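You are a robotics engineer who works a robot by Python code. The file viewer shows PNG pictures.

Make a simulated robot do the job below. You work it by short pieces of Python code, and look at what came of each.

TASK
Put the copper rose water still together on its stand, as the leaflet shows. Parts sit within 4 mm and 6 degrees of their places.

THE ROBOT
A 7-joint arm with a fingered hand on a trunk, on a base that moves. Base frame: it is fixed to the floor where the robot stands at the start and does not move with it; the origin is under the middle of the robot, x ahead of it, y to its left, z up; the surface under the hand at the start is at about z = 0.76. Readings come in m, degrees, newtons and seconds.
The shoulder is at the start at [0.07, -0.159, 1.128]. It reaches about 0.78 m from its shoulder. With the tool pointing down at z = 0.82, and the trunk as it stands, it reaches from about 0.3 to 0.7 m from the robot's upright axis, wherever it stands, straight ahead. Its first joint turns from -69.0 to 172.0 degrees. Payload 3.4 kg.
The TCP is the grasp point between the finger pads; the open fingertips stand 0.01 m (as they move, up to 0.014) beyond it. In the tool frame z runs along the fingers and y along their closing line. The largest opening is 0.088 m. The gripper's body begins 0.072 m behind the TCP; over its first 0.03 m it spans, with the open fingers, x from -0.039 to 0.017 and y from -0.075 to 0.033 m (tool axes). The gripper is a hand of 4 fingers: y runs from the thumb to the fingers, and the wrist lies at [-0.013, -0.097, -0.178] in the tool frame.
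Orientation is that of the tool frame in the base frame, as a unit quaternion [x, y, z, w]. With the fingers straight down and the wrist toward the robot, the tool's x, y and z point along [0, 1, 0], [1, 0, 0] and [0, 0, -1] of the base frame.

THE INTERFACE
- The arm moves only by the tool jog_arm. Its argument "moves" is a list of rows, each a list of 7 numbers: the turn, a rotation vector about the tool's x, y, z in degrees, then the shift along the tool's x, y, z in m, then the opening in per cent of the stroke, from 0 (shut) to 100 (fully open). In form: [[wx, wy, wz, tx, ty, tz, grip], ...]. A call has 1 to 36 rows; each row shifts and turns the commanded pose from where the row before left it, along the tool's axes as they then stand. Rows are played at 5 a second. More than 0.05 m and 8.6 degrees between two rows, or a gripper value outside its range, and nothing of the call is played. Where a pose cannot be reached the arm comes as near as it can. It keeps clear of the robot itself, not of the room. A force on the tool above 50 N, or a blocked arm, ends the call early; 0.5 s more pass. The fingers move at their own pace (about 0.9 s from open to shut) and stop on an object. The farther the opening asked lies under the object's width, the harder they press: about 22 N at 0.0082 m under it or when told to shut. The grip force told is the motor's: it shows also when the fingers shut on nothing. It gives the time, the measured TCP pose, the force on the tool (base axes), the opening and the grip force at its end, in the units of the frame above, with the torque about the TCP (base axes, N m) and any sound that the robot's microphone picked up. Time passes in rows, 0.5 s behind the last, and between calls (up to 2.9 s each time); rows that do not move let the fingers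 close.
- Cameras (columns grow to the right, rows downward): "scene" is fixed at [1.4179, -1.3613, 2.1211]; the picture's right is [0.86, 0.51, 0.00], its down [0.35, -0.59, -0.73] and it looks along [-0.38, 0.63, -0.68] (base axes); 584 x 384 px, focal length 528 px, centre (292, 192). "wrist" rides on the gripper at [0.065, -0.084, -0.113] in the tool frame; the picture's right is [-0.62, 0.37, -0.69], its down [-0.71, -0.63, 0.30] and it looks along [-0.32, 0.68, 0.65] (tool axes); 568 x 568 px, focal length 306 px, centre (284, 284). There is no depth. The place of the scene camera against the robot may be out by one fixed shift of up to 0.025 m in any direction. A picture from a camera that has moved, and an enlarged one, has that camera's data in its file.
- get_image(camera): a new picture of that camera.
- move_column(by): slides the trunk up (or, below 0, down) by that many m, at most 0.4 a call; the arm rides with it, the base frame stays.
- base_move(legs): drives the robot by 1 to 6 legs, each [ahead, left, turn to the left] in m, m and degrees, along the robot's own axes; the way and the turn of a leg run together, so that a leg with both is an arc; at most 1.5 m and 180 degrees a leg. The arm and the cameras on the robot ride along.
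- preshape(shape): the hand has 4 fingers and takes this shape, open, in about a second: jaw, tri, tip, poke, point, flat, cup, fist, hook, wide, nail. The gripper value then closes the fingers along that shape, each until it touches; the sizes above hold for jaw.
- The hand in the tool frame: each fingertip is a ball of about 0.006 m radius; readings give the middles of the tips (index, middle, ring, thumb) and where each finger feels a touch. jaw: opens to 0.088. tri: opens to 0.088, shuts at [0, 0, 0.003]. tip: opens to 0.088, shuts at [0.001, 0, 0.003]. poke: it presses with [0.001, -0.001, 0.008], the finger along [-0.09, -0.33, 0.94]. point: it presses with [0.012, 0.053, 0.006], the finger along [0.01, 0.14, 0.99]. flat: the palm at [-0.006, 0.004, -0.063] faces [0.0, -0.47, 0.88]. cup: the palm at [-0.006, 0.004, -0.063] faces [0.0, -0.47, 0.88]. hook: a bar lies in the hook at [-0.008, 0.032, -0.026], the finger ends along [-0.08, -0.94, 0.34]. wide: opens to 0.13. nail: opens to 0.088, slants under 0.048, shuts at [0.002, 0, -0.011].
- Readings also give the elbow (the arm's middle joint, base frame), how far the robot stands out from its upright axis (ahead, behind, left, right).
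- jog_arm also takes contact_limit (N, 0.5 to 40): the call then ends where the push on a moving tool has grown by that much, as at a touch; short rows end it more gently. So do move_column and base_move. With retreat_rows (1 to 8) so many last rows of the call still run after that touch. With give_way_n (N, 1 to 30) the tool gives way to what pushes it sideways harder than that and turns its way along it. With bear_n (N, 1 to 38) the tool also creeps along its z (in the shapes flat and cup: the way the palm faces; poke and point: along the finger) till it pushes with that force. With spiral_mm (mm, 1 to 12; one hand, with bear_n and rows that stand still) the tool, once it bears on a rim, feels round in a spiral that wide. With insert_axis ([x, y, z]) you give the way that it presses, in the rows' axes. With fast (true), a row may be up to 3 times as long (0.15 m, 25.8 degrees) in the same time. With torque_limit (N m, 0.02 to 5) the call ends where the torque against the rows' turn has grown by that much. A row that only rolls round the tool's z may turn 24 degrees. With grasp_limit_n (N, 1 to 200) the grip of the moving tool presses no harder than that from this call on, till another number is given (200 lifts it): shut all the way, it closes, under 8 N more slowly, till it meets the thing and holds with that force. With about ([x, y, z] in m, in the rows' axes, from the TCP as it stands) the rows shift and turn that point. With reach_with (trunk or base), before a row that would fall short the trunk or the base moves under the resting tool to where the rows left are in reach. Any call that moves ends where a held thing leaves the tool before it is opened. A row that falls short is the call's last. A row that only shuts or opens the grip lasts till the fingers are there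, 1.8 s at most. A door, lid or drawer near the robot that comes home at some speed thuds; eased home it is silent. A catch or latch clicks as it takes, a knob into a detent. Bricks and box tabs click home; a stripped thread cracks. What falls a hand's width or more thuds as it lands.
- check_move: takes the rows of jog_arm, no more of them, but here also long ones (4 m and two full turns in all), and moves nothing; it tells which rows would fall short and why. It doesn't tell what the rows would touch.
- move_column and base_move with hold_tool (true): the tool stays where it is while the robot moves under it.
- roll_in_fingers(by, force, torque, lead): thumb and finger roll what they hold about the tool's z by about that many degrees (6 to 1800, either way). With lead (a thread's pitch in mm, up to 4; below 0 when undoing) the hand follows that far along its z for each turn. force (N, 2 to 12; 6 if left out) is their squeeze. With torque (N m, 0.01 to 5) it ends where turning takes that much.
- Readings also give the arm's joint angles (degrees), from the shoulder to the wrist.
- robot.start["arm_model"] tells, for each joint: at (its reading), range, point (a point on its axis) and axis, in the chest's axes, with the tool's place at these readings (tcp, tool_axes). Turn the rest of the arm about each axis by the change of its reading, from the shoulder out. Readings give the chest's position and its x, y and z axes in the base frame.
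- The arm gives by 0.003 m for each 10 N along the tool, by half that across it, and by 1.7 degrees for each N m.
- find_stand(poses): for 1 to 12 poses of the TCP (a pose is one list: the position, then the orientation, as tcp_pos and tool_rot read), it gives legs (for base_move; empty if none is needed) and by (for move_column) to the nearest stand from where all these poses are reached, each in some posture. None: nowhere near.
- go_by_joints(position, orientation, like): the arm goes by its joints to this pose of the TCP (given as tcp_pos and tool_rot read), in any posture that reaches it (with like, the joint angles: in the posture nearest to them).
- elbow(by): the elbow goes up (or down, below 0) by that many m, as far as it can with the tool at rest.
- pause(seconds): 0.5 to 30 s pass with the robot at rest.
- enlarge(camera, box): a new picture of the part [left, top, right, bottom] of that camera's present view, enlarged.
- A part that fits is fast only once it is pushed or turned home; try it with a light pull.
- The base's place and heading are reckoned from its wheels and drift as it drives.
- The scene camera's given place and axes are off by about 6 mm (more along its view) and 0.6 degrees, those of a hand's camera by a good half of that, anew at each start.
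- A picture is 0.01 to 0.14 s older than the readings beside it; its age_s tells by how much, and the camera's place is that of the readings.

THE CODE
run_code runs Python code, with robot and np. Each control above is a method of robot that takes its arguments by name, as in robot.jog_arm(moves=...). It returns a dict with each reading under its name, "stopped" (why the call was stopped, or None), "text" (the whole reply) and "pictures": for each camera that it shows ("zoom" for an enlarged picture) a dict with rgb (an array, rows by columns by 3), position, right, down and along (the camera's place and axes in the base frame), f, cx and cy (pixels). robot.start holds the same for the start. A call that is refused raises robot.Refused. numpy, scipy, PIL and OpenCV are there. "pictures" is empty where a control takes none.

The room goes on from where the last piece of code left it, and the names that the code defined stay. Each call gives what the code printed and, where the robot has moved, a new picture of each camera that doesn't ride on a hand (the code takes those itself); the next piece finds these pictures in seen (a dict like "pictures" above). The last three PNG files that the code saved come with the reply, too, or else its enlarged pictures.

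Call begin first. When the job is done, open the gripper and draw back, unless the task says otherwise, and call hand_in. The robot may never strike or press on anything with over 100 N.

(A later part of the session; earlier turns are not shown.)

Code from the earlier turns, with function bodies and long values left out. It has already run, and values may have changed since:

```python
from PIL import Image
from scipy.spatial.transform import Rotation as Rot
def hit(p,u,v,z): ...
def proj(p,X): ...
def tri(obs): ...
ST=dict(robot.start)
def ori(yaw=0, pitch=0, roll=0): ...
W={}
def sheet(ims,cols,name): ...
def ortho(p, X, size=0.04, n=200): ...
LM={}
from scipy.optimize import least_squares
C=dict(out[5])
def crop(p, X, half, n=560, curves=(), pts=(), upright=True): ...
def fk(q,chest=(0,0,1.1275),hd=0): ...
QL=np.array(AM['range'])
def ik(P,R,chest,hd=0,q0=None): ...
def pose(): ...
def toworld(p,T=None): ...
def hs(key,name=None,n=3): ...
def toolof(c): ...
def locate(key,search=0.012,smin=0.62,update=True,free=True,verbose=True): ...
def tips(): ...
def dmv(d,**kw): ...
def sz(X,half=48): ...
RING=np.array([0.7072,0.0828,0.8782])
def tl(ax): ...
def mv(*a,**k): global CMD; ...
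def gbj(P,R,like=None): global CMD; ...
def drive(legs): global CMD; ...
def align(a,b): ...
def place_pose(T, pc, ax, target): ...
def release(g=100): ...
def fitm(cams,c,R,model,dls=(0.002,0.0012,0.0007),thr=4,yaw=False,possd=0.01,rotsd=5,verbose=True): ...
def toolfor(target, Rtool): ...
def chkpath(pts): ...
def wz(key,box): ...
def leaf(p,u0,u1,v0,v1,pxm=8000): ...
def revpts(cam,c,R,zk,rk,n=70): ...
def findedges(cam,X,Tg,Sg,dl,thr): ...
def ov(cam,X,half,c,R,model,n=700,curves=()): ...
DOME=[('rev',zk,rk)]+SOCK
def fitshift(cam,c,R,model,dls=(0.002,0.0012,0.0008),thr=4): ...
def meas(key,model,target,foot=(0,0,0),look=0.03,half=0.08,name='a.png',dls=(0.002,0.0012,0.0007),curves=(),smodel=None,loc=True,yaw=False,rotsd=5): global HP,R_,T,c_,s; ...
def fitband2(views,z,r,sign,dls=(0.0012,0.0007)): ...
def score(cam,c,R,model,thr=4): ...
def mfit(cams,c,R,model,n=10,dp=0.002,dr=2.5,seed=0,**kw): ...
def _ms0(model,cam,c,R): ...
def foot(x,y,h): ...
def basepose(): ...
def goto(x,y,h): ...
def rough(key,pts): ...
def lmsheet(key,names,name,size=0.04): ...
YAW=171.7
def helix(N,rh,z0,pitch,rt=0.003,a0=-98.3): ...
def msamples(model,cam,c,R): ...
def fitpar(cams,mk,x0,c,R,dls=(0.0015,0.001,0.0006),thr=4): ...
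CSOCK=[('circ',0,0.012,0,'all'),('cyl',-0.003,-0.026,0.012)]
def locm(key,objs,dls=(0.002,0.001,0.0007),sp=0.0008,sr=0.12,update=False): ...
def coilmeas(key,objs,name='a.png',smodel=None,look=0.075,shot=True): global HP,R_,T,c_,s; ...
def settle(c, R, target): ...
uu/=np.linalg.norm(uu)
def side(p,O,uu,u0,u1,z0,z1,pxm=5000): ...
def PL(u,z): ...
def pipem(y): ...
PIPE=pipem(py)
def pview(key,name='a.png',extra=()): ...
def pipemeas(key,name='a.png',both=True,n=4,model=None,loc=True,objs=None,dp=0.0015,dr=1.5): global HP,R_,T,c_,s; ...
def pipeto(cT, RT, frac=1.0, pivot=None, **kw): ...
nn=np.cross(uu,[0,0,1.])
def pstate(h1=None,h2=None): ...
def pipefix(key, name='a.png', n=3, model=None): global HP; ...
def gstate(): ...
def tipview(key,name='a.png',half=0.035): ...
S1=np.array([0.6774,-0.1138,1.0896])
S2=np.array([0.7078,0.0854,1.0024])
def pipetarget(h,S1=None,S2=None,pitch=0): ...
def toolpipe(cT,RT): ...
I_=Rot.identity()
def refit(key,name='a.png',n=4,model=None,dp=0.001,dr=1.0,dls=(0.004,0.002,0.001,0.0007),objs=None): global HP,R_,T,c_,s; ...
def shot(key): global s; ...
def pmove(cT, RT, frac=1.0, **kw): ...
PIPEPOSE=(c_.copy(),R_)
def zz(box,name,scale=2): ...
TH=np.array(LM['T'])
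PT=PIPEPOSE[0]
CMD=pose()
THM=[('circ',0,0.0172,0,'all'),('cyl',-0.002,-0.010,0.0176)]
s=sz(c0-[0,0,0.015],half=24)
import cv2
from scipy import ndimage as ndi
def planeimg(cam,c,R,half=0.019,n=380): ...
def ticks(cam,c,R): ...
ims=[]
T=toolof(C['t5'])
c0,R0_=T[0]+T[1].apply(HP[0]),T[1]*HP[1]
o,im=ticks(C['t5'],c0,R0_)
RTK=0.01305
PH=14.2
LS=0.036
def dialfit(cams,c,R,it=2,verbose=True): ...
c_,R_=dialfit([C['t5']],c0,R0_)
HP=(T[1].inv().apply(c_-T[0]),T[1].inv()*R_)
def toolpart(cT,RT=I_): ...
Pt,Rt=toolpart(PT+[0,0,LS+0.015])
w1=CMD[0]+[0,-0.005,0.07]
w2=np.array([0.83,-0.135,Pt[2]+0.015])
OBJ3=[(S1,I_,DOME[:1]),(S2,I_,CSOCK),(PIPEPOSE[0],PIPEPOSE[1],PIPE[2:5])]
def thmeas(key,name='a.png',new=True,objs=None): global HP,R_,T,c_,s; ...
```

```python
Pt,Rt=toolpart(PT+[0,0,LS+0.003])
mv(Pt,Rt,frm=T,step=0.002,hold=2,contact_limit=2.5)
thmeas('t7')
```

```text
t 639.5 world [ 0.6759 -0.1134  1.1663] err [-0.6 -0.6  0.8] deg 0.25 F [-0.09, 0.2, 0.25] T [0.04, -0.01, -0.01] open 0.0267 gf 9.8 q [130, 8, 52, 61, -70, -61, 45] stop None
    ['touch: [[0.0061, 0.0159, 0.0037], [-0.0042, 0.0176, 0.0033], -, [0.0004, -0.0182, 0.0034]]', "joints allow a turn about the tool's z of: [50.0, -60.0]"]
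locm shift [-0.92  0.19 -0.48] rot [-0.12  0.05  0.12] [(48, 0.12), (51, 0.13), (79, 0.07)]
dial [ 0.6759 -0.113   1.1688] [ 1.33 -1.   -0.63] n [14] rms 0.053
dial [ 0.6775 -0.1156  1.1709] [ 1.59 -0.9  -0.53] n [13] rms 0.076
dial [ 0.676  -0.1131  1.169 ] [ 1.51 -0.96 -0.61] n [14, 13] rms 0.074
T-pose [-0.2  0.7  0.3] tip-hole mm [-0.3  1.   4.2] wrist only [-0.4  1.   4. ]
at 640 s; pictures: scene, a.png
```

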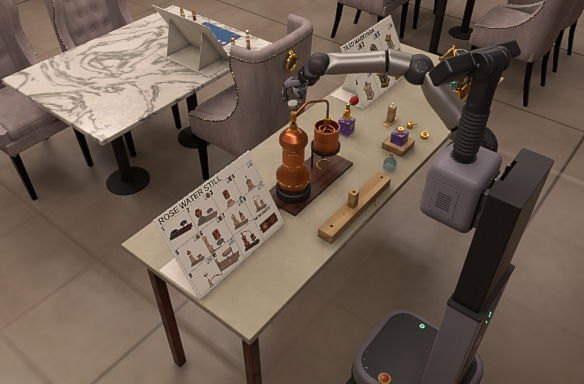

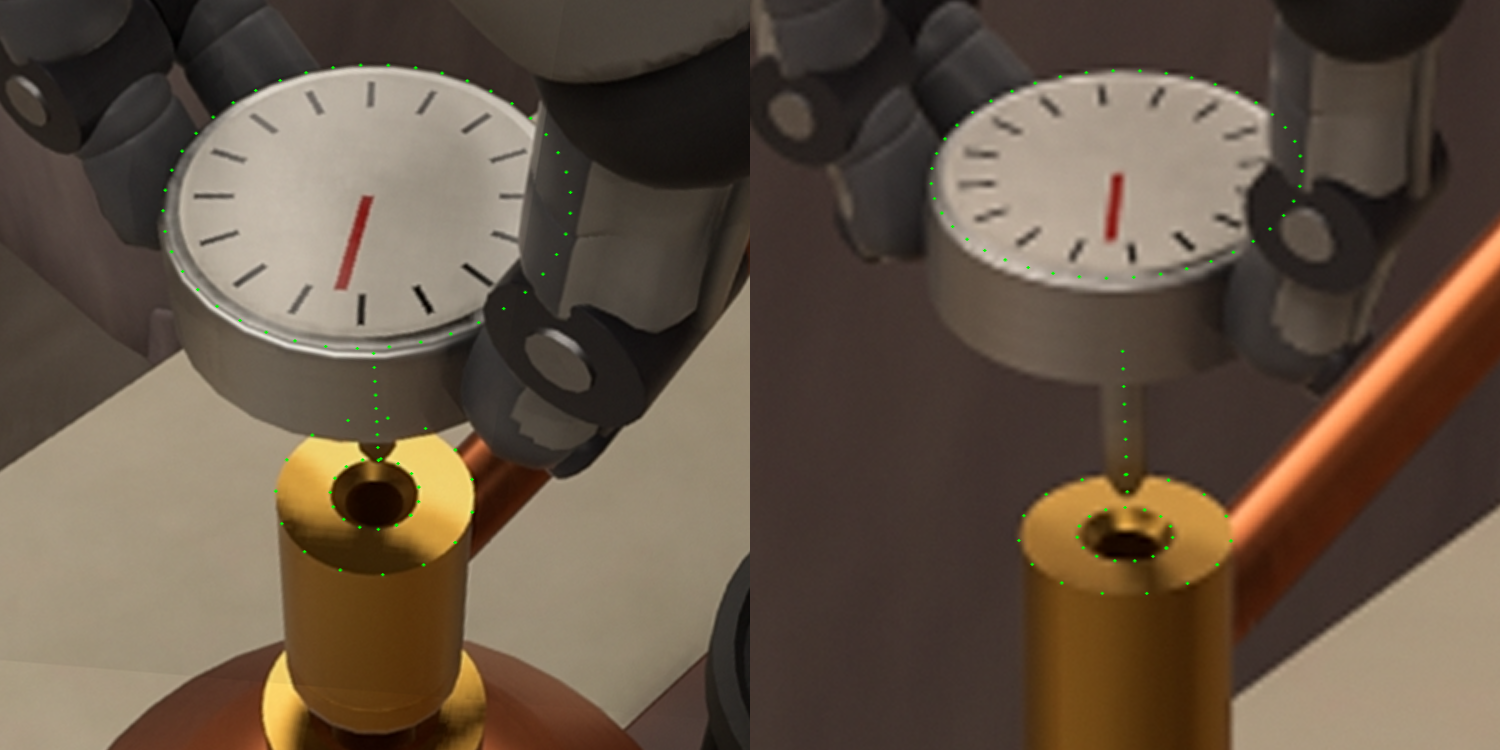

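```python
dmv([0.0006,-0.0004,-0.002],step=0.001,ease=False,quiet=True,contact_limit=2.5)
dmv([0,0,-0.012],step=0.001,ease=False,hold=2,contact_limit=2.5); tips()
thmeas('t8',objs=OBJ3[:2]+[(PIPEPOSE[0],PIPEPOSE[1],[('cyl',-0.012,-0.029,0.01)])])
```

```text
t 643.6 world [ 0.6765 -0.1149  1.152 ] err [-0.6 -1.7  0.5] deg 0.13 F [0.03, -0.25, -0.44] T [-0.01, -0.05, -0.02] open 0.0277 gf 9.9 q [129, 8, 50, 64, -71, -59, 47] stop None
    ['touch: [[0.0057, 0.0156, 0.0046], [-0.0063, 0.0168, 0.0036], -, [-0.0001, -0.0183, 0.0019]]', "joints allow a turn about the tool's z of: [50.0, -70.0]"]
open 0.0277 gf 9.9 [[6.9, 18.6, 4.6], [-7.5, 20.2, 4.8], [-20.7, -3.9, -55.3], [-0.3, -21.5, 2.2]] {'touch': [[0.0057, 0.0156, 0.0046], [-0.0063, 0.0168, 0.0036], None, [-0.0001, -0.0183, 0.0019]]}
locm shift [-0.63 -0.69 -1.4 ] rot [-0.14  0.27  0.03] [(50, 0.09), (51, 0.11), (16, 0.09)]
dial [ 0.6772 -0.1142  1.1537] [ 1.38 -1.52  0.54] n [14] rms 0.049
dial [ 0.6807 -0.1199  1.1589] [ 1.35 -1.6   0.64] n [14] rms 0.081
dial [ 0.6783 -0.1157  1.1555] [ 1.29 -1.82  0.58] n [14, 14] rms 0.13
T-pose [ 0.2  0.8 -0.9] tip-hole mm [ 2.5 -1.8 -9.3] wrist only [  1.2  -0.2 -11.1]
at 644 s; pictures: scene, a.png
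```

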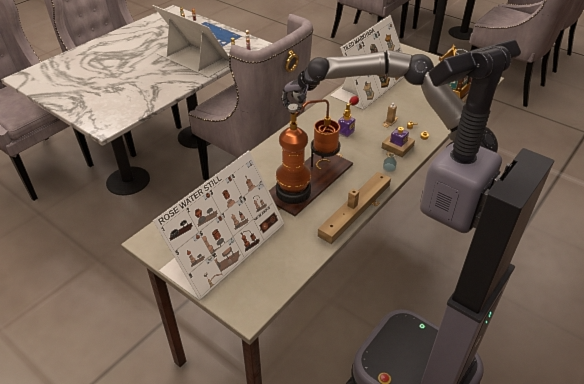

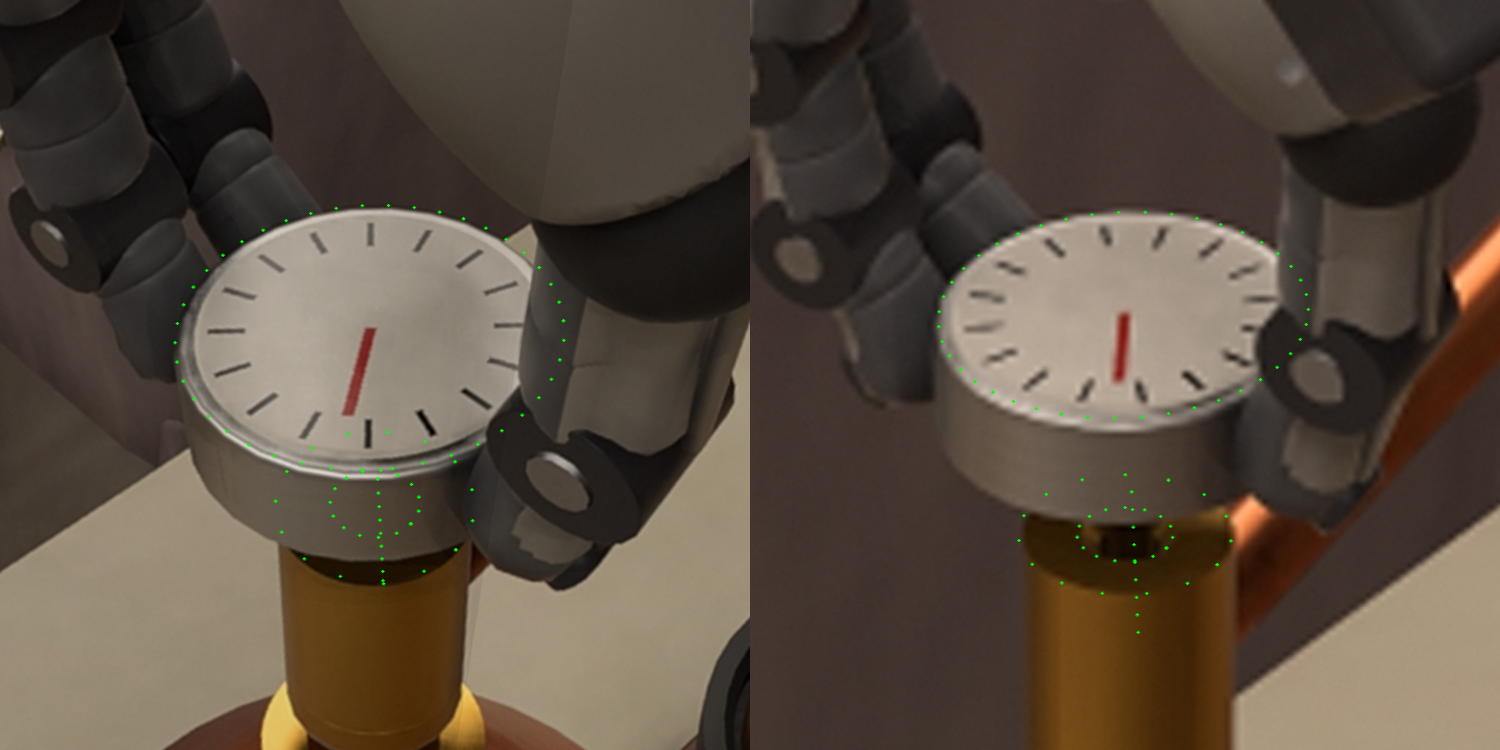

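```python
r=dmv([0,0,-0.016],step=0.001,ease=False,hold=3,contact_limit=3); tips()
OBJ4=OBJ3[:2]+[(PIPEPOSE[0],PIPEPOSE[1],[('cyl',-0.02,-0.029,0.01)]+PIPE[1:3])]
thmeas('t9',objs=OBJ4)
```

```text
t 647.3 world [ 0.6768 -0.114   1.1418] err [-0.3 -0.8  6.3] deg 0.25 F [-0.2, 0.3, 0.2] T [-0.02, -0.01, -0.02] open 0.0282 gf 10.4 q [129, 8, 50, 64, -71, -58, 48] stop stopped in row 16: the force on the tool changed by as much as was asked; the commanded pose now lies on the row's line, as far along as the tool got
    ['touch: [[0.0059, 0.0162, 0.0033], [-0.0055, 0.0174, 0.0021], -, [-0.0002, -0.0188, 0.0032]]', "joints allow a turn about the tool's z of: [50.0, -70.0]", "stopped in row 16: the force on the tool changed by as much as was asked; the commanded pose now lies on the row's line, as far along as the tool got"]
open 0.0282 gf 10.4 [[6.8, 19.1, 2.8], [-7.5, 20.2, 4.8], [-20.7, -3.9, -55.3], [-0.3, -21.5, 2.2]] {'touch': [[0.0059, 0.0162, 0.0033], [-0.0055, 0.0174, 0.0021], None, [-0.0002, -0.0188, 0.0032]]}
locm shift [-1.42 -0.04 -0.62] rot [-0.13  0.    0.08] [(52, 0.15), (51, 0.11), (88, 0.18)]
dial [ 0.6762 -0.1135  1.1436] [-0.56 -0.74 -0.21] n [14] rms 0.048
dial [ 0.6807 -0.121   1.1494] [-0.49 -0.59 -0.14] n [13] rms 0.069
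dial [ 0.6762 -0.1134  1.1436] [-0.43 -0.64 -0.22] n [14, 13] rms 0.089
T-pose [-1.2  0.6 -0.7] tip-hole mm [ -0.4  -0.6 -21.3] wrist only [ -0.3  -0.7 -21.2]
at 647 s; pictures: scene, a.png
```

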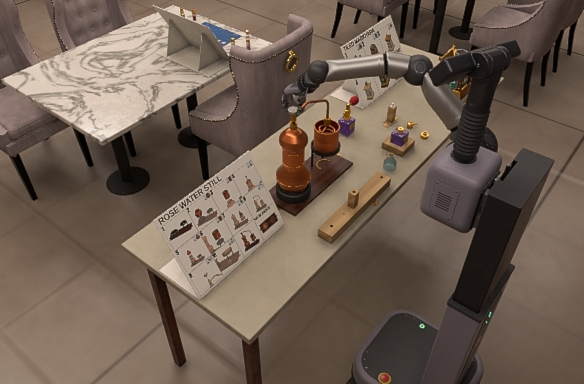

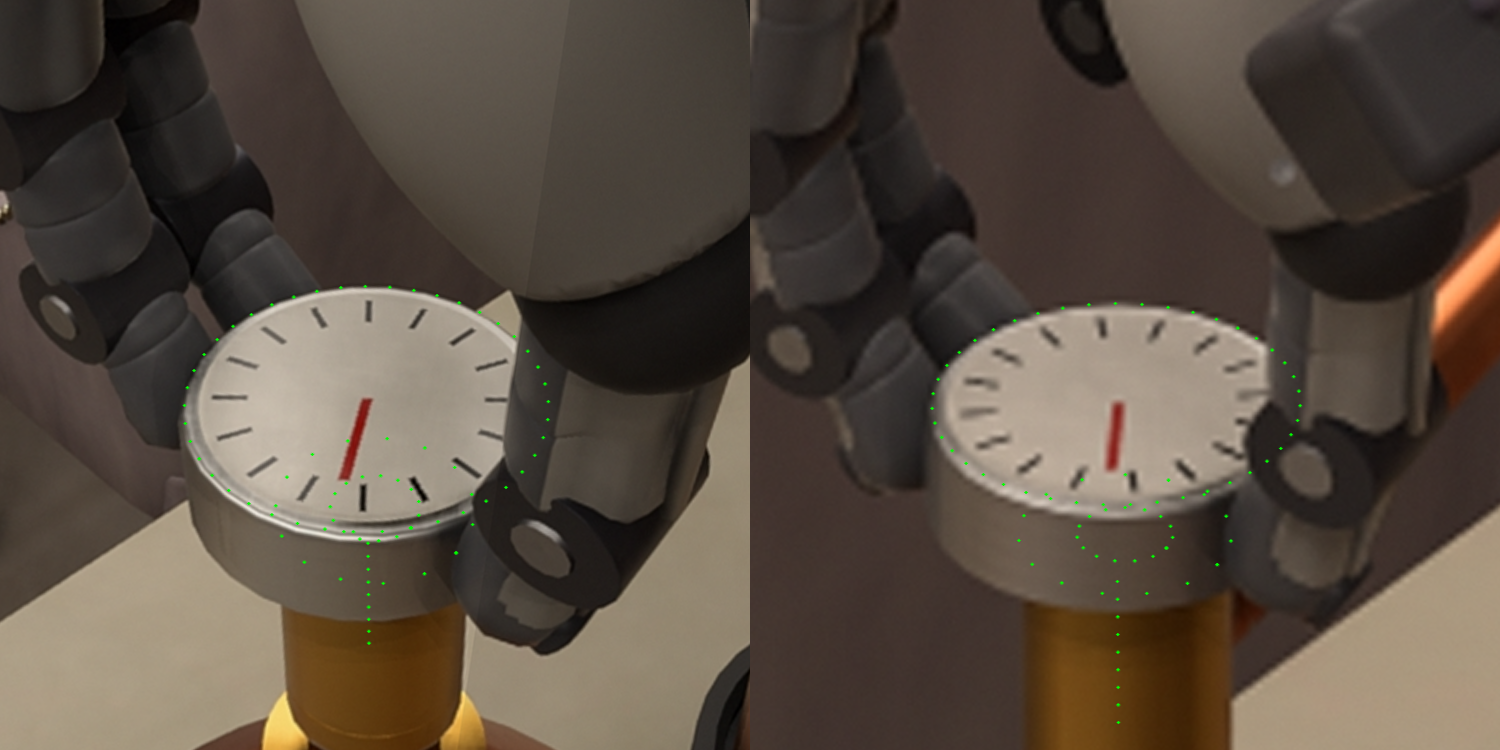

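```python
cth,Rth_=c_.copy(),R_
release(62)
dmv([0,0,0.03],step=0.005,hold=1,contact_limit=3)
t=pose(); HP=(t[1].inv().apply(cth-t[0]),t[1].inv()*Rth_)
thmeas('t10',objs=OBJ4)
```

```text
open 0.0559 gf 0.0 [[8.2, 34.6, 3.8], [-8.1, 33.2, 3.9], [-20.7, -6.0, -46.4], [0.1, -34.4, 2.4]] {}
t 653.0 world [ 0.677  -0.1132  1.1714] err [ 0.2  0.8 -0.4] deg 0.0 F [-0.2, -0.5, -0.1] T [0.03, 0.01, 0.01] open 0.0559 gf 0.0 q [130, 7, 51, 61, -69, -61, 44] stop None
    ["joints allow a turn about the tool's z of: [50.0, -60.0]"]
locm shift [-1.6  -0.04 -1.04] rot [-0.17 -0.04  0.11] [(48, 0.14), (50, 0.12), (88, 0.15)]
dial [ 0.6763 -0.1137  1.144 ] [-0.84 -0.52  0.55] n [16] rms 0.058
dial [ 0.6792 -0.1181  1.1469] [-0.46 -0.43  0.65] n [16] rms 0.064
dial [ 0.6759 -0.1128  1.1428] [-0.32 -0.35  0.49] n [16, 16] rms 0.179
T-pose [-0.8  0.5 -1.2] tip-hole mm [ -0.8   0.1 -22. ] wrist only [ -0.3  -1.1 -20.8]
at 653 s; pictures: scene, a.png
```

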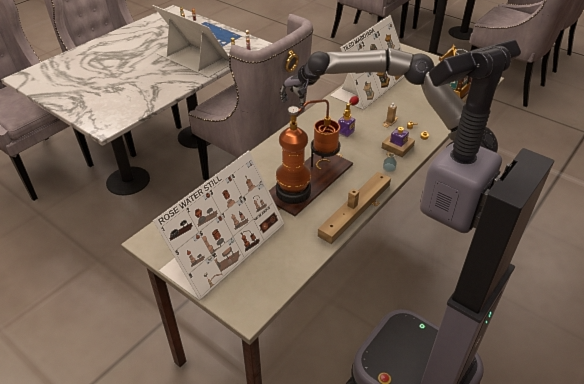

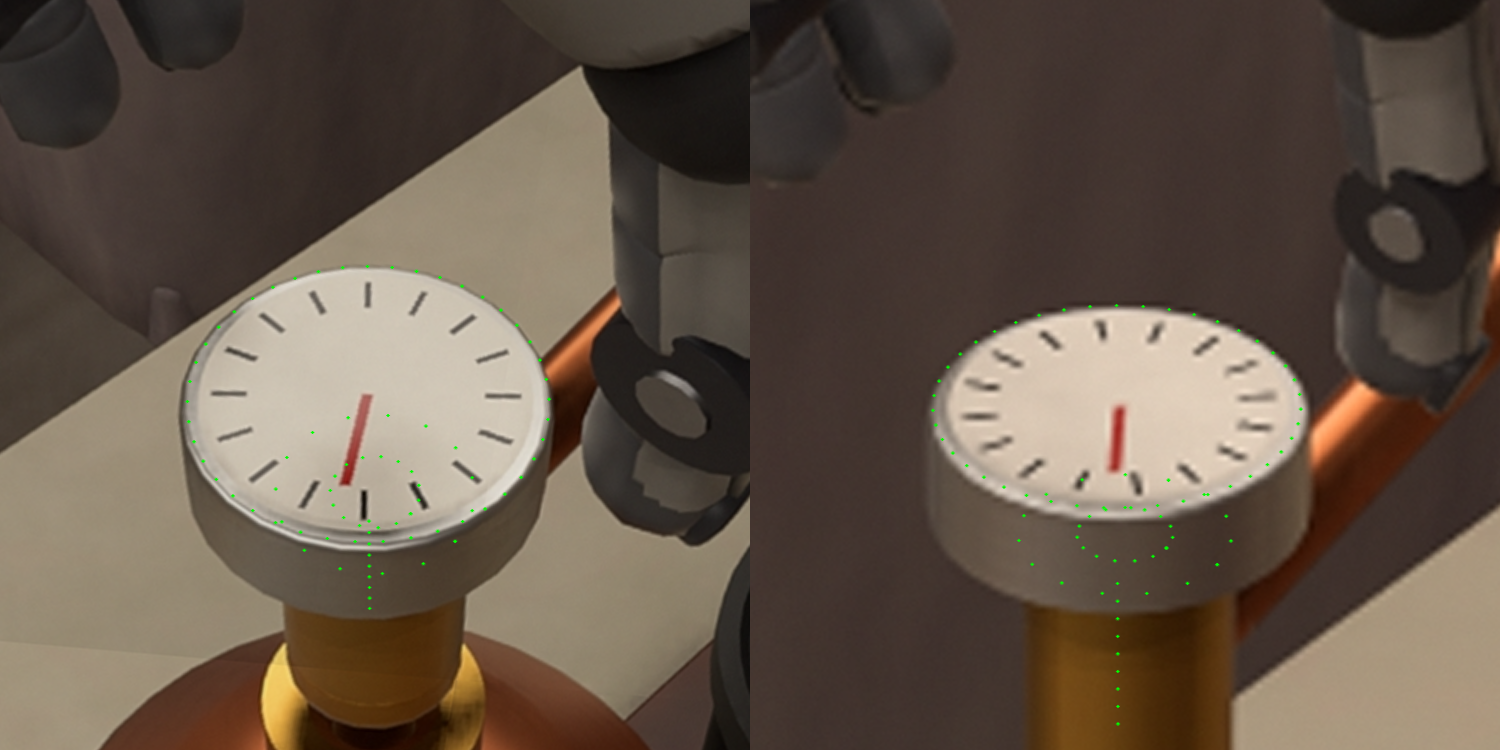

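```python
THPOSE=(c_.copy(),R_)
dmv([0.01,0,0.025],step=0.012,quiet=True)
mv([0.88,-0.08,1.17],ori(YAW),step=0.025)
def side(yaw,p):
    # tool z heads along -n turned by yaw (deg, ccw), p degrees below the horizontal; tool x up
    a=np.radians(YAW+yaw); h=np.array([np.cos(a),np.sin(a),0]); p=np.radians(p)
    z=h*np.cos(p)-np.array([0,0,1.])*np.sin(p); x=h*np.sin(p)+np.array([0,0,1.])*np.cos(p); y=np.cross(z,x)
    return Rot.from_matrix(np.c_[x,y,z])
Rs=side(20,32); FL=np.array(LM['F']); print(np.round(Rs.as_matrix(),2),RING,FL)
RG=np.array([RING[0],RING[1],0.792])
pts=[np.r_[FL[:2],0.78]-Rs.apply([0,0,0.07]),np.r_[FL[:2],0.78],np.r_[FL[:2],0.84],RG+0.1*nn+[0,0,0.04],RG]
rng=np.random.default_rng(0); res=[]
for bxy in [(1.30,-0.215),(1.38,-0.1),(1.38,0.0),(1.42,0.0),(1.42,0.1),(1.36,0.1),(1.42,-0.1)]:
  for cz in (1.175,1.08):
    best=None
    for q0 in ([130,20,10,100,0,0,0],[110,20,40,100,-130,-60,130],[100,30,10,100,0,-40,-80],[100,30,10,100,0,40,80],[100,30,10,100,-90,-40,20],[100,30,10,100,90,40,-160]):
        q=q0; qs=[]; ok=True
        for P in pts:
            q,e,_=ik(P,Rs,np.array([*bxy,cz]),171.6,q); qs.append(q); ok&=e<0.5
        qs=np.array(qs); m=np.minimum(qs-QL[:,0],QL[:,1]-qs).min()
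        if ok and (best is None or m>best[0]): best=(m,qs)
    print(bxy,cz,None if best is None else (round(best[0]),np.round(best[1][[1,4]]).astype(int).tolist()))
Image.new('RGB',(8,8)).save('a.png')
```

```text
t 657.6 world [ 0.8791 -0.0795  1.1685] err [-0.9  0.5 -1.5] deg 0.26 F [-0.4, -0.7, -0.5] T [-0.03, -0.01, 0.02] open 0.0559 gf 0.0 q [157, 39, 50, 121, -78, -62, 70] stop None
    ["joints allow a turn about the tool's z of: [160.0, -200.0]"]
[[-0.52 -0.2  -0.83]
 [-0.11  0.98 -0.17]
 [ 0.85  0.   -0.53]] [0.7072 0.0828 0.8782] [0.9317 0.2175 0.8236]
(1.3, -0.215) 1.175 (29, [[91, 59, 10, 103, -30, 69, 52], [86, 22, 26, 77, 10, 57, 40]])
(1.3, -0.215) 1.08 (14, [[129, 60, -18, 121, -28, 66, 48], [108, 18, 14, 94, 19, 56, 45]])
(1.38, -0.1) 1.175 (25, [[85, 41, 25, 104, -9, 77, 43], [74, 5, 44, 48, 21, 53, 19]])
(1.38, -0.1) 1.08 (8, [[112, 17, -2, 122, 6, 76, 66], [100, -3, 17, 71, 44, 50, 33]])
(1.38, 0.0) 1.175 (18, [[63, 42, 56, 107, -13, 88, 21], [61, -5, 71, 35, 6, 59, 3]])
(1.38, 0.0) 1.08 (4, [[109, 8, 13, 125, 23, 85, 61], [95, -10, 30, 63, 49, 59, 21]])
(1.42, 0.0) 1.175 None
(1.42, 0.0) 1.08 (10, [[102, 25, 27, 118, 15, 84, 40], [83, -8, 45, 43, 41, 57, 5]])
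(1.42, 0.1) 1.175 None
(1.42, 0.1) 1.08 None
(1.36, 0.1) 1.175 None
(1.36, 0.1) 1.08 (5, [[99, 5, 32, 124, 32, 100, 51], [85, -17, 45, 52, 44, 71, 12]])
(1.42, -0.1) 1.175 None
(1.42, -0.1) 1.08 (14, [[112, 15, 0, 115, 10, 69, 64], [94, -5, 17, 54, 51, 43, 22]])
at 658 s; pictures: scene, a.png
```

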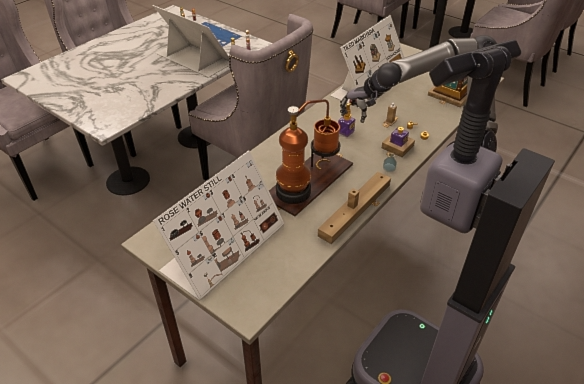

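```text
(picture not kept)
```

```python
Pa=np.array([0.98,0.2,1.14])
print(chkpath([(Pa,ori(YAW))]))
mv(Pa,ori(YAW),step=0.03,grip=85)
bx,by,bh=basepose()
Pb=np.array([0.97,0.22,1.0]); q,e,pp=ik(Pb,Rs,np.array([bx,by,1.175]),bh,[91,59,10,103,-30,69,52]); print(np.round(q),e,np.round(pp,3))
q0=np.array(ST['joint angles'])
for t in np.linspace(0,1,9):
    P_,R__,pp=fk(q0+(q-q0)*t,np.array([bx,by,1.175]),bh); print(np.round(P_,3),np.round(pp[3],3),np.round(pp[6],3))
Image.new('RGB',(8,8)).save('a.png')
```

```text
True
t 660.5 world [0.9803 0.2004 1.1374] err [ 0.3  0.4 -2.6] deg 0.42 F [0.0, -0.3, 0.7] T [-0.02, -0.01, -0.03] open 0.0759 gf 0.0 q [150, 103, 66, 120, -95, -92, 18] stop None
    ["joints allow a turn about the tool's z of: [60.0, -170.0]"]
[ 71. 121.  80. 139.  -4.  38. -13.] 0.04525389122144085 [[ 1.249 -0.115  1.175]
 [ 1.258 -0.049  1.175]
 [ 1.309  0.016  1.189]
 [ 1.407  0.187  1.21 ]
 [ 1.321  0.196  1.165]
 [ 1.144  0.157  1.083]
 [ 1.101  0.182  1.06 ]]
[0.978 0.195 1.137] [1.308 0.225 1.136] [1.043 0.199 1.271]
[0.956 0.141 1.115] [1.321 0.221 1.131] [1.031 0.183 1.237]
[0.943 0.094 1.109] [1.337 0.217 1.13 ] [1.026 0.169 1.208]
[0.934 0.066 1.114] [1.352 0.212 1.133] [1.026 0.16  1.184]
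[0.923 0.062 1.121] [1.368 0.207 1.14 ] [1.03  0.157 1.161]
[0.913 0.082 1.118] [1.382 0.202 1.152] [1.038 0.16  1.138]
[0.91  0.122 1.096] [1.394 0.197 1.168] [1.051 0.167 1.113]
[0.926 0.172 1.054] [1.403 0.192 1.187] [1.072 0.175 1.086]
[0.97 0.22 1.  ] [1.407 0.187 1.21 ] [1.101 0.182 1.06 ]
at 660 s; pictures: scene, a.png
```

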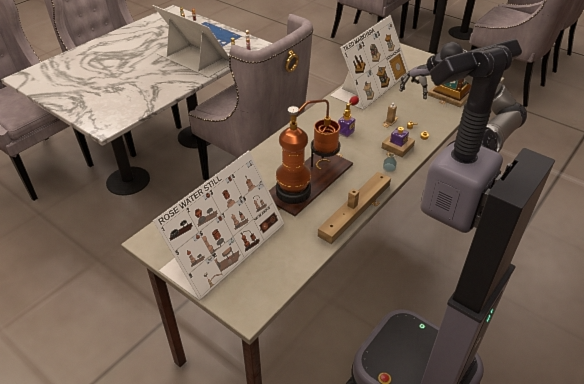

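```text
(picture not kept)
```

```python
Pb=np.array([0.95,0.22,0.95]); q,e,pp=ik(Pb,Rs,np.array([bx,by,1.175]),bh,[120,70,10,130,-35,60,45]); print(np.round(q),e)
clear=[]
for t in np.linspace(0,1,9):
    P_,R__,pp=fk(q0+(q-q0)*t,np.array([bx,by,1.175]),bh); print(np.round(P_,3),np.round(pp[3],3),np.round(pp[6],3)); clear.append(P_)
clear=np.array(clear)
if clear[:,0].min()>0.87 and clear[:,2].min()>0.92 and e<0.5:
    gbj(Pb,Rs,q); hs('k1','a.png')
else: Image.new('RGB',(8,8)).save('a.png')
```

```text
[149.  45. -36. 132. -27.  63.  57.] 0.011548040643608355
[0.978 0.195 1.137] [1.308 0.225 1.136] [1.043 0.199 1.271]
[0.924 0.113 1.11 ] [1.288 0.23  1.162] [0.993 0.151 1.236]
[0.9   0.037 1.079] [1.268 0.232 1.186] [0.963 0.109 1.193]
[ 0.891 -0.017  1.05 ] [1.25 0.23 1.21] [0.952 0.079 1.146]
[ 0.885 -0.039  1.019] [1.232 0.225 1.233] [0.955 0.066 1.099]
[ 0.88  -0.023  0.985] [1.216 0.217 1.256] [0.97  0.072 1.056]
[0.883 0.031 0.952] [1.201 0.206 1.279] [0.996 0.097 1.022]
[0.905 0.118 0.934] [1.187 0.192 1.301] [1.034 0.136 1.005]
[0.95 0.22 0.95] [1.175 0.176 1.322] [1.081 0.182 1.01 ]
gbj [0.9491 0.2198 0.9507] [149.6, 45.2, -35.7, 133.1, -26.0, 63.5, 55.8] [1.1258, 0.1235, 1.322] None
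at 664 s; pictures: scene, a.png
```

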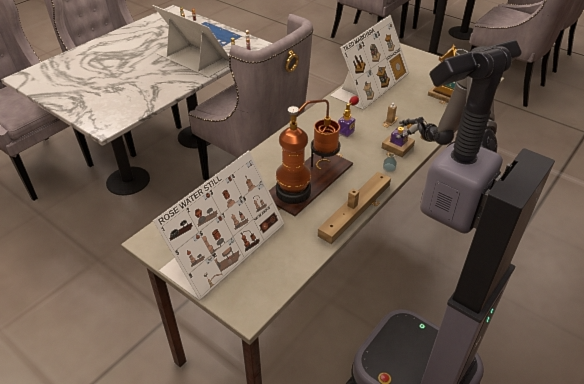

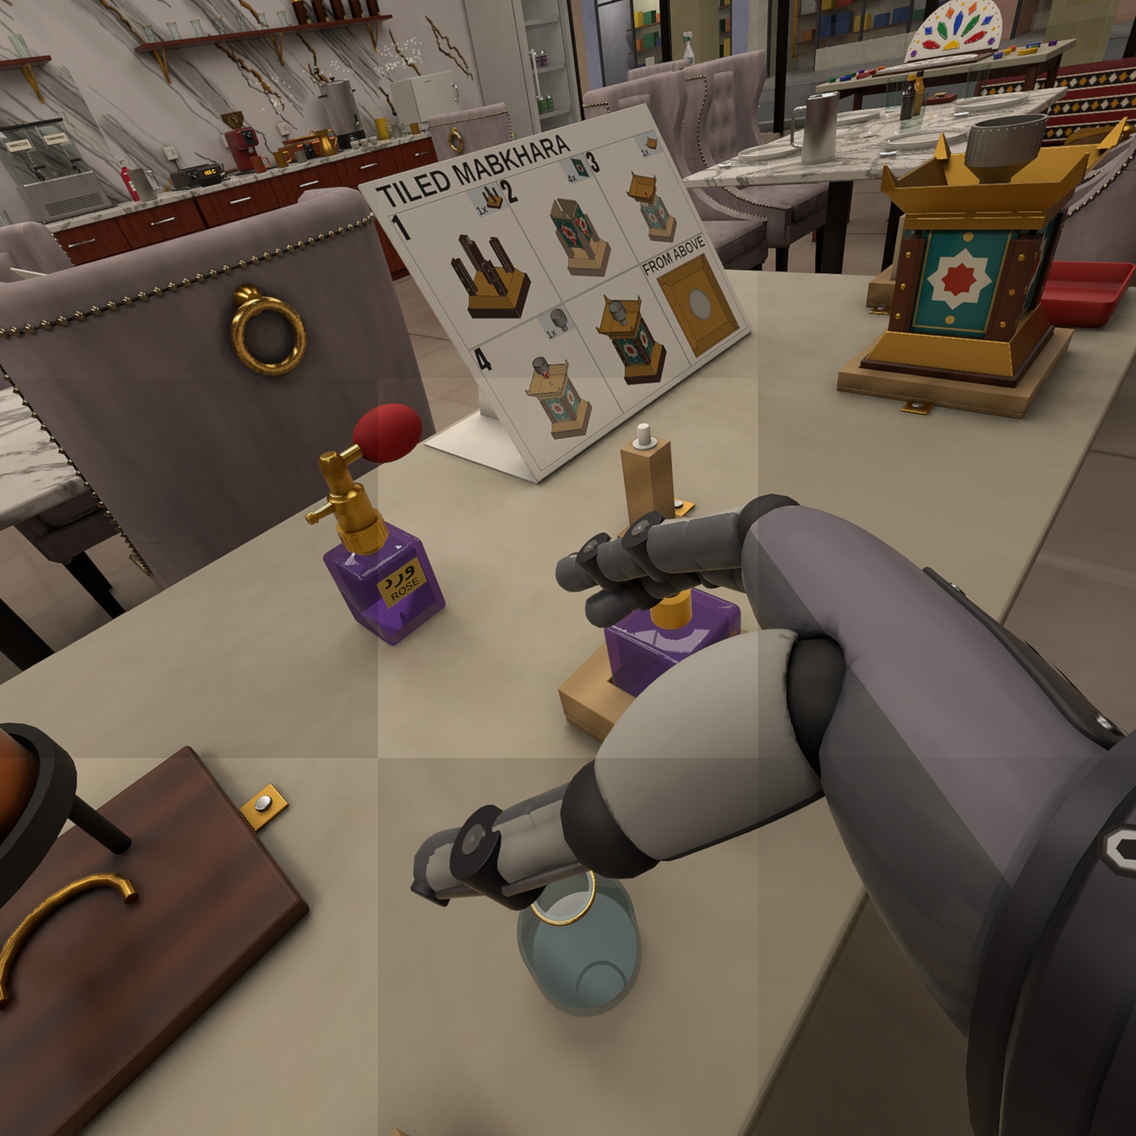

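```python
locate('k1',search=0.008); CMD=pose()
s=sz(np.r_[FL[:2],0.79],half=24)
a=np.linspace(0,2*np.pi,48)[:,None]; ring=np.c_[np.cos(a),np.sin(a),0*a]
F0=np.r_[FL[:2],0.760]
im1=crop(s,F0+[0,0,0.03],0.045,750,curves=[F0+0.024*ring,F0+[0,0,0.028]+0.024*ring,FL+0.0135*ring])['im']
im2=crop(C['p14'],F0+[0,0,0.03],0.045,750,curves=[F0+0.024*ring,F0+[0,0,0.028]+0.024*ring,FL+0.0135*ring])['im']
R0c=np.array([RING[0],RING[1],0.774]); s2=sz(R0c+[0,0,0.03],half=30)
im3=crop(s2,R0c+[0,0,0.03],0.08,750,curves=[R0c+0.028*ring,R0c+[0,0,0.088]+0.058*ring],pts=[R0c])['im']
im4=crop(C['p14'],R0c+[0,0,0.03],0.08,750,curves=[R0c+0.028*ring,R0c+[0,0,0.088]+0.058*ring],pts=[R0c])['im']
sheet([im1,im2,im3,im4],2,'a.png')
```

```text
matches {'A': (0.64, [np.float64(0.5), np.float64(2.0)])}
too few landmarks
at 664 s; pictures: a.png
```

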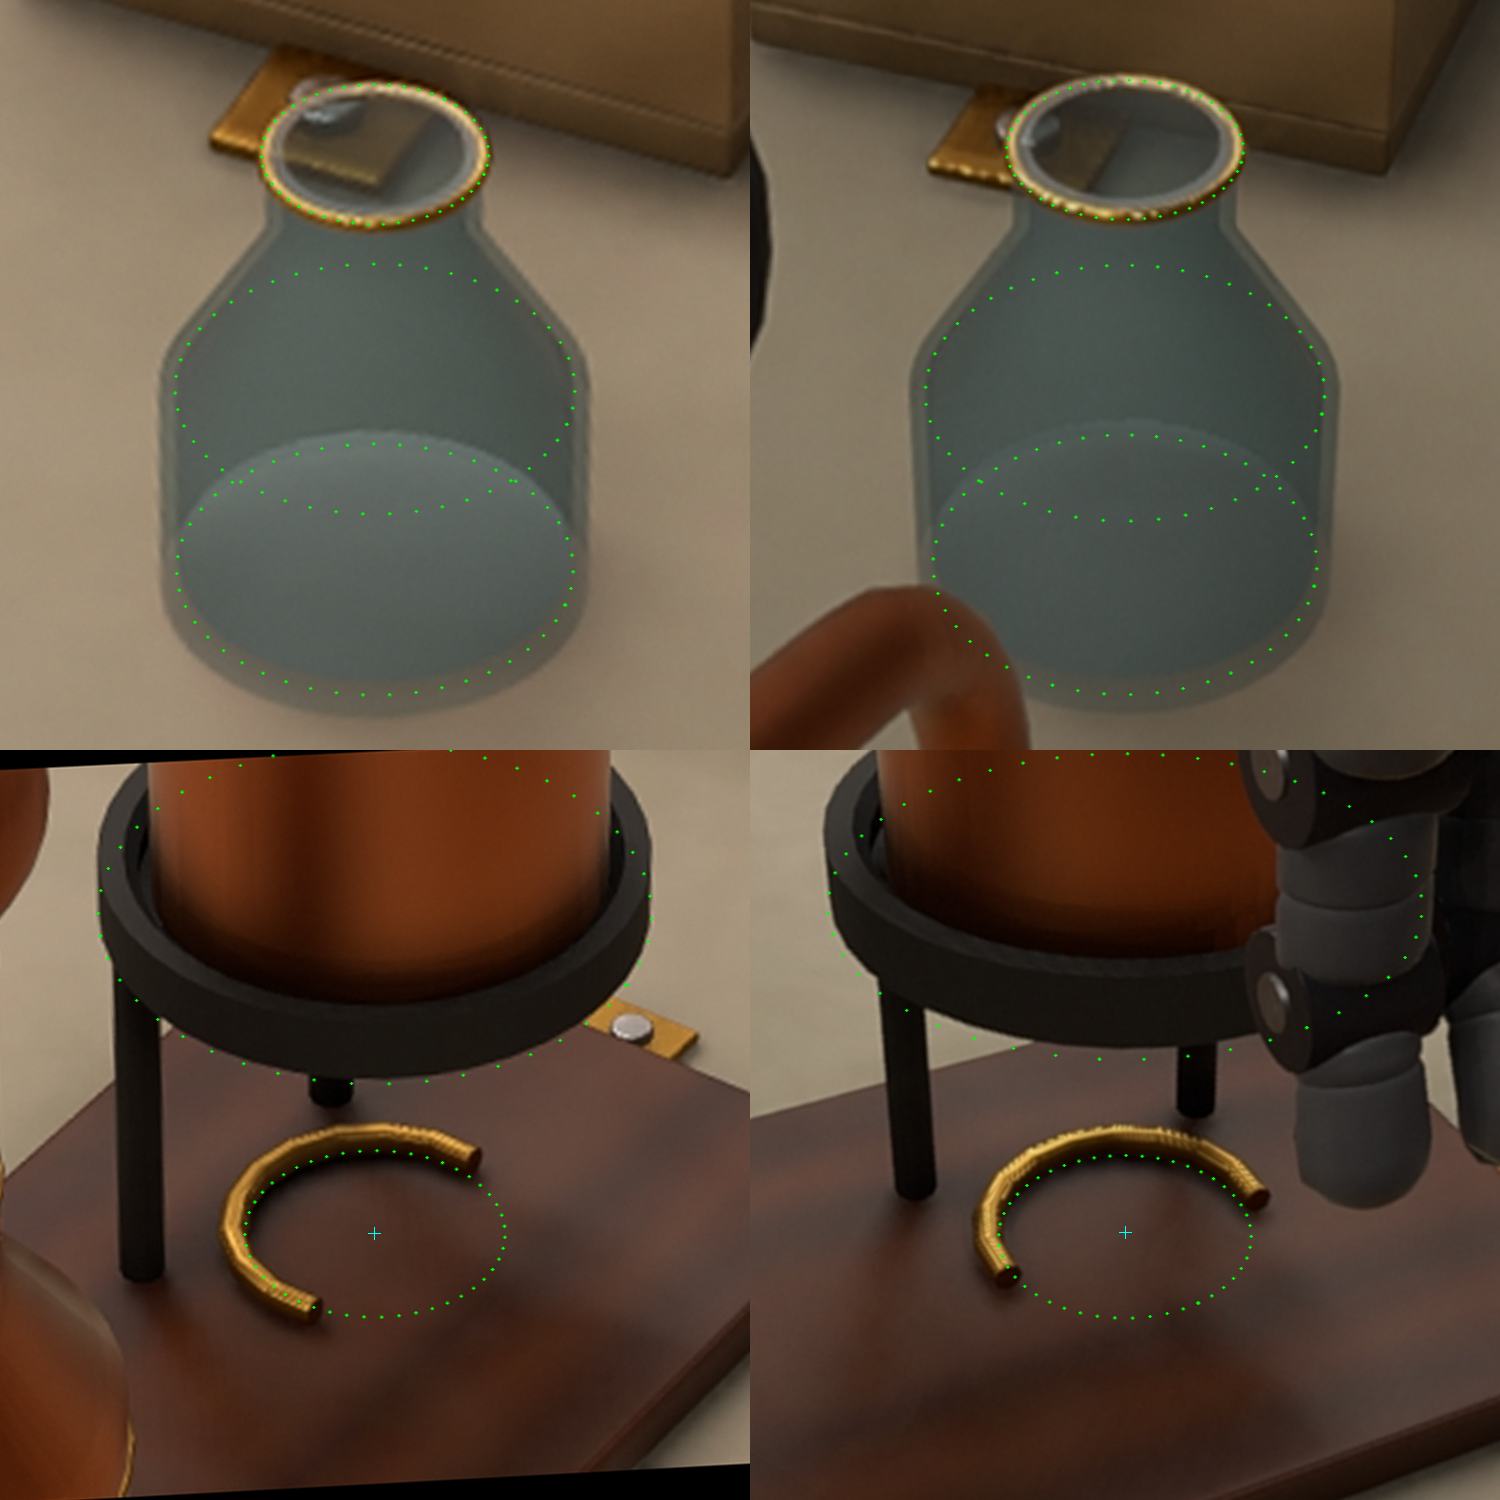

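```python
q3=crop(s2,R0c+[0,0,0.03],0.08,750); q4=crop(C['p14'],R0c+[0,0,0.03],0.08,750)
def un(X): d=np.array(X)-R0c; return np.round([d@uu*1000,d@nn*1000,X[2]*1000],1)
ims=[]
for q in (s2,C['p14'],C['k1'],C['p20']):
    im=ortho(q,R0c+[0,0,0.001],0.14,700).copy(); cv2.circle(im,(350,350),int(0.030/0.14*700),(0,255,0),1); cv2.drawMarker(im,(350,350),(0,255,255)); ims.append(Image.fromarray(im))
sheet(ims,2,'a.png')
```

```text
at 664 s; pictures: a.png
```

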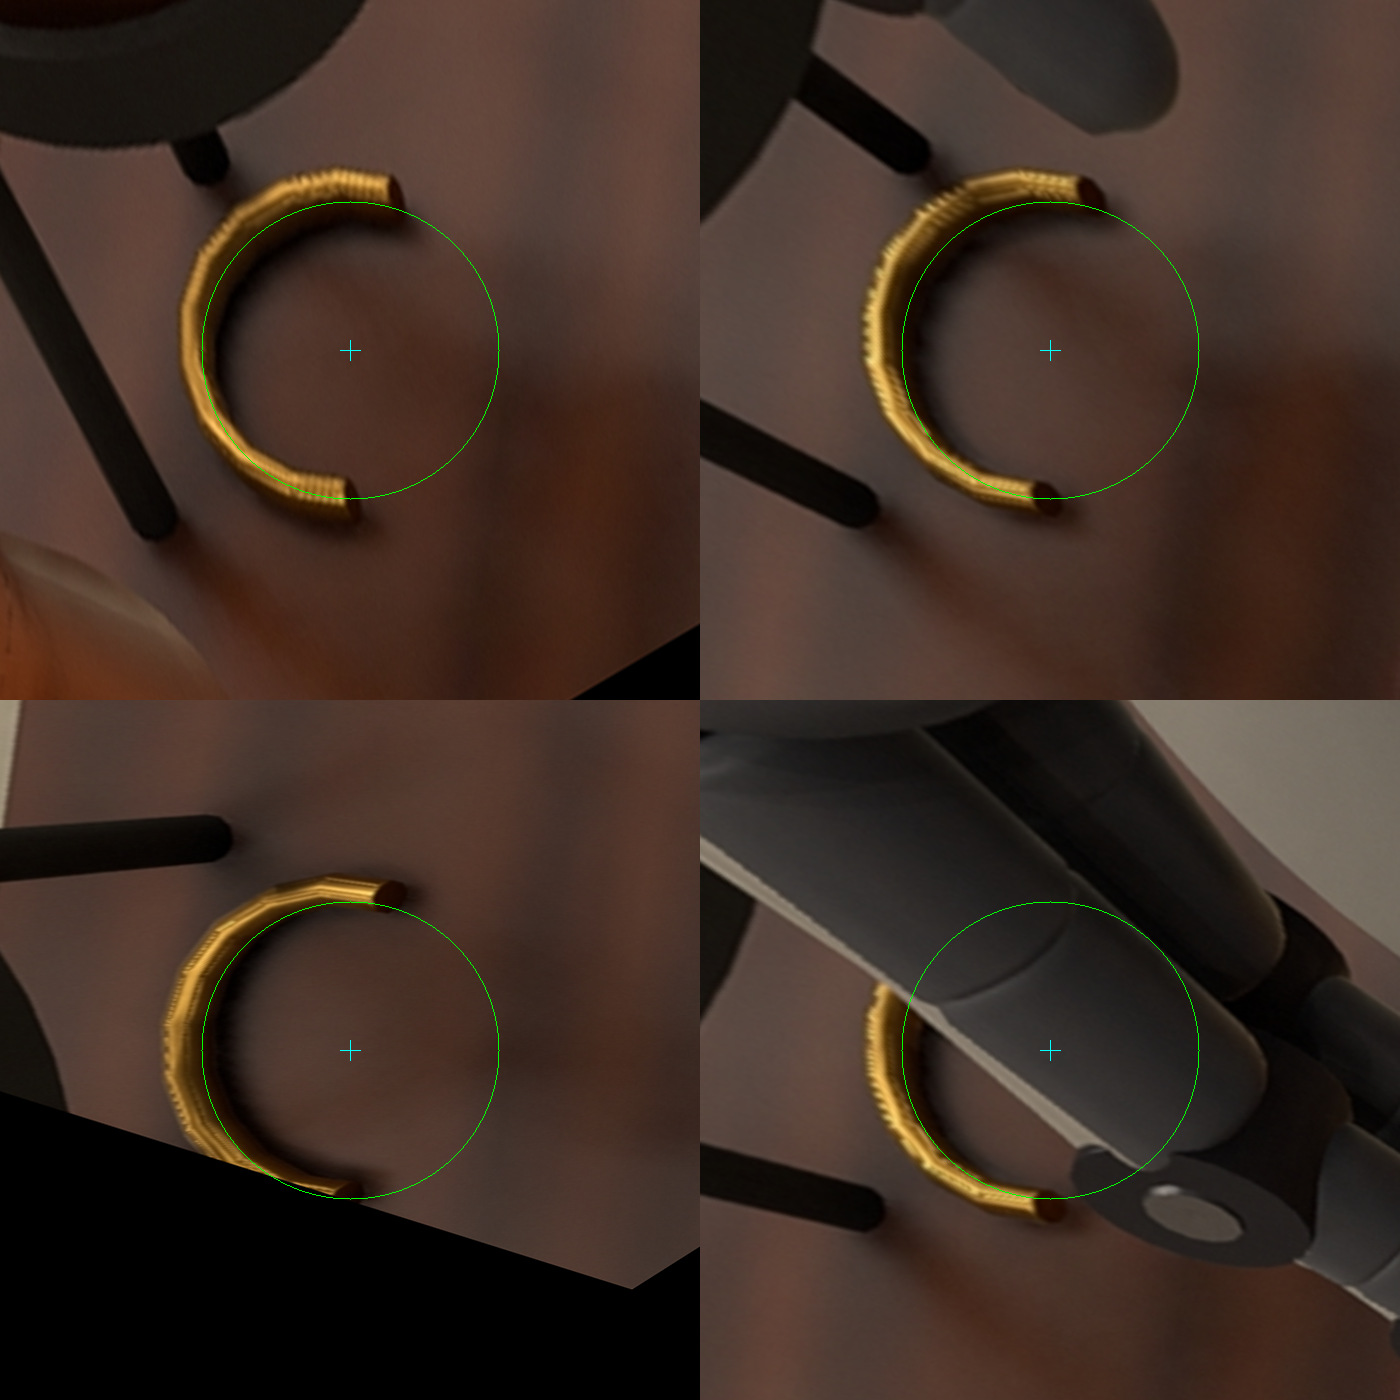

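```python
def CM(rc,rw):
    a=np.radians(np.linspace(-88,88,15))[:,None]; return [('tube',rc*(-nn*np.cos(a)+uu*np.sin(a)),rw)]
cams=[s2,C['p14'],C['p12'],C['p13'],C['p7']]
for rc in (0.030,0.0305,0.031,0.0315):
    for rw in (0.0025,0.003):
        cc,RR=fitm(cams,R0c+[0,0,0.003],I_,CM(rc,rw),dls=(0.0015,0.001,0.0007),rotsd=0.05,verbose=False); print(rc,rw,un(cc),round(sum(score(q,cc,RR,CM(rc,rw)) for q in cams),1))
# legs
for nm,obs in {'leg+':[(q3,331,1103-750),(q4,1195-750,1112-750)],'leg-':[(q3,141,1275-750),(q4,915-750,1192-750)]}.items(): print(nm,un(tri(obs)[0]), un(hit(*obs[0],0.774)))
FLM=[('circ',0.0636,0.0135,0,'all'),('cyl',0.003,0.027,0.0258),('rev',np.array([0.033,0.04,0.047]),np.array([0.0238,0.0198,0.0158]))]
cf,Rf=fitm([s,C['p14']],F0,I_,FLM[:2],dls=(0.0012,0.0007),rotsd=0.05)
sheet([ov(q,F0+[0,0,0.03],0.045,cf,Rf,FLM,n=750,curves=[cf+0.0258*ring,cf+[0,0,0.029]+0.0258*ring]) for q in (s,C['p14'])]+[ov(q,R0c,0.045,cc,RR,CM(0.0305,0.003),n=750) for q in (s2,C['p14'])],2,'a.png')
```

```text
0.03 0.0025 [  1.2  -2.6 775.6] 92.2
0.03 0.003 [  0.4   0.6 777. ] 72.8
0.0305 0.0025 [  0.9  -1.8 775.8] 87.0
0.0305 0.003 [  0.5   1.1 776.8] 72.5
0.031 0.0025 [  0.8  -1.  775.9] 81.7
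0.031 0.003 [ -0.8   1.6 776.8] 73.4
0.0315 0.0025 [ -0.    0.4 776.6] 76.2
0.0315 0.003 [  0.4  -0.  775.4] 72.4
leg+ [ 35.6 -36.  770.9] [ 31.4 -33.  774. ]
leg- [-36.2 -36.3 771. ] [-39.8 -33.5 774. ]
fit [0.9318 0.2167 0.7611] axis deg [-0.02 -0.02] [[(33, 0.15), (24, 0.11)], [(33, 0.15), (24, 0.03)]]
at 664 s; pictures: a.png
```

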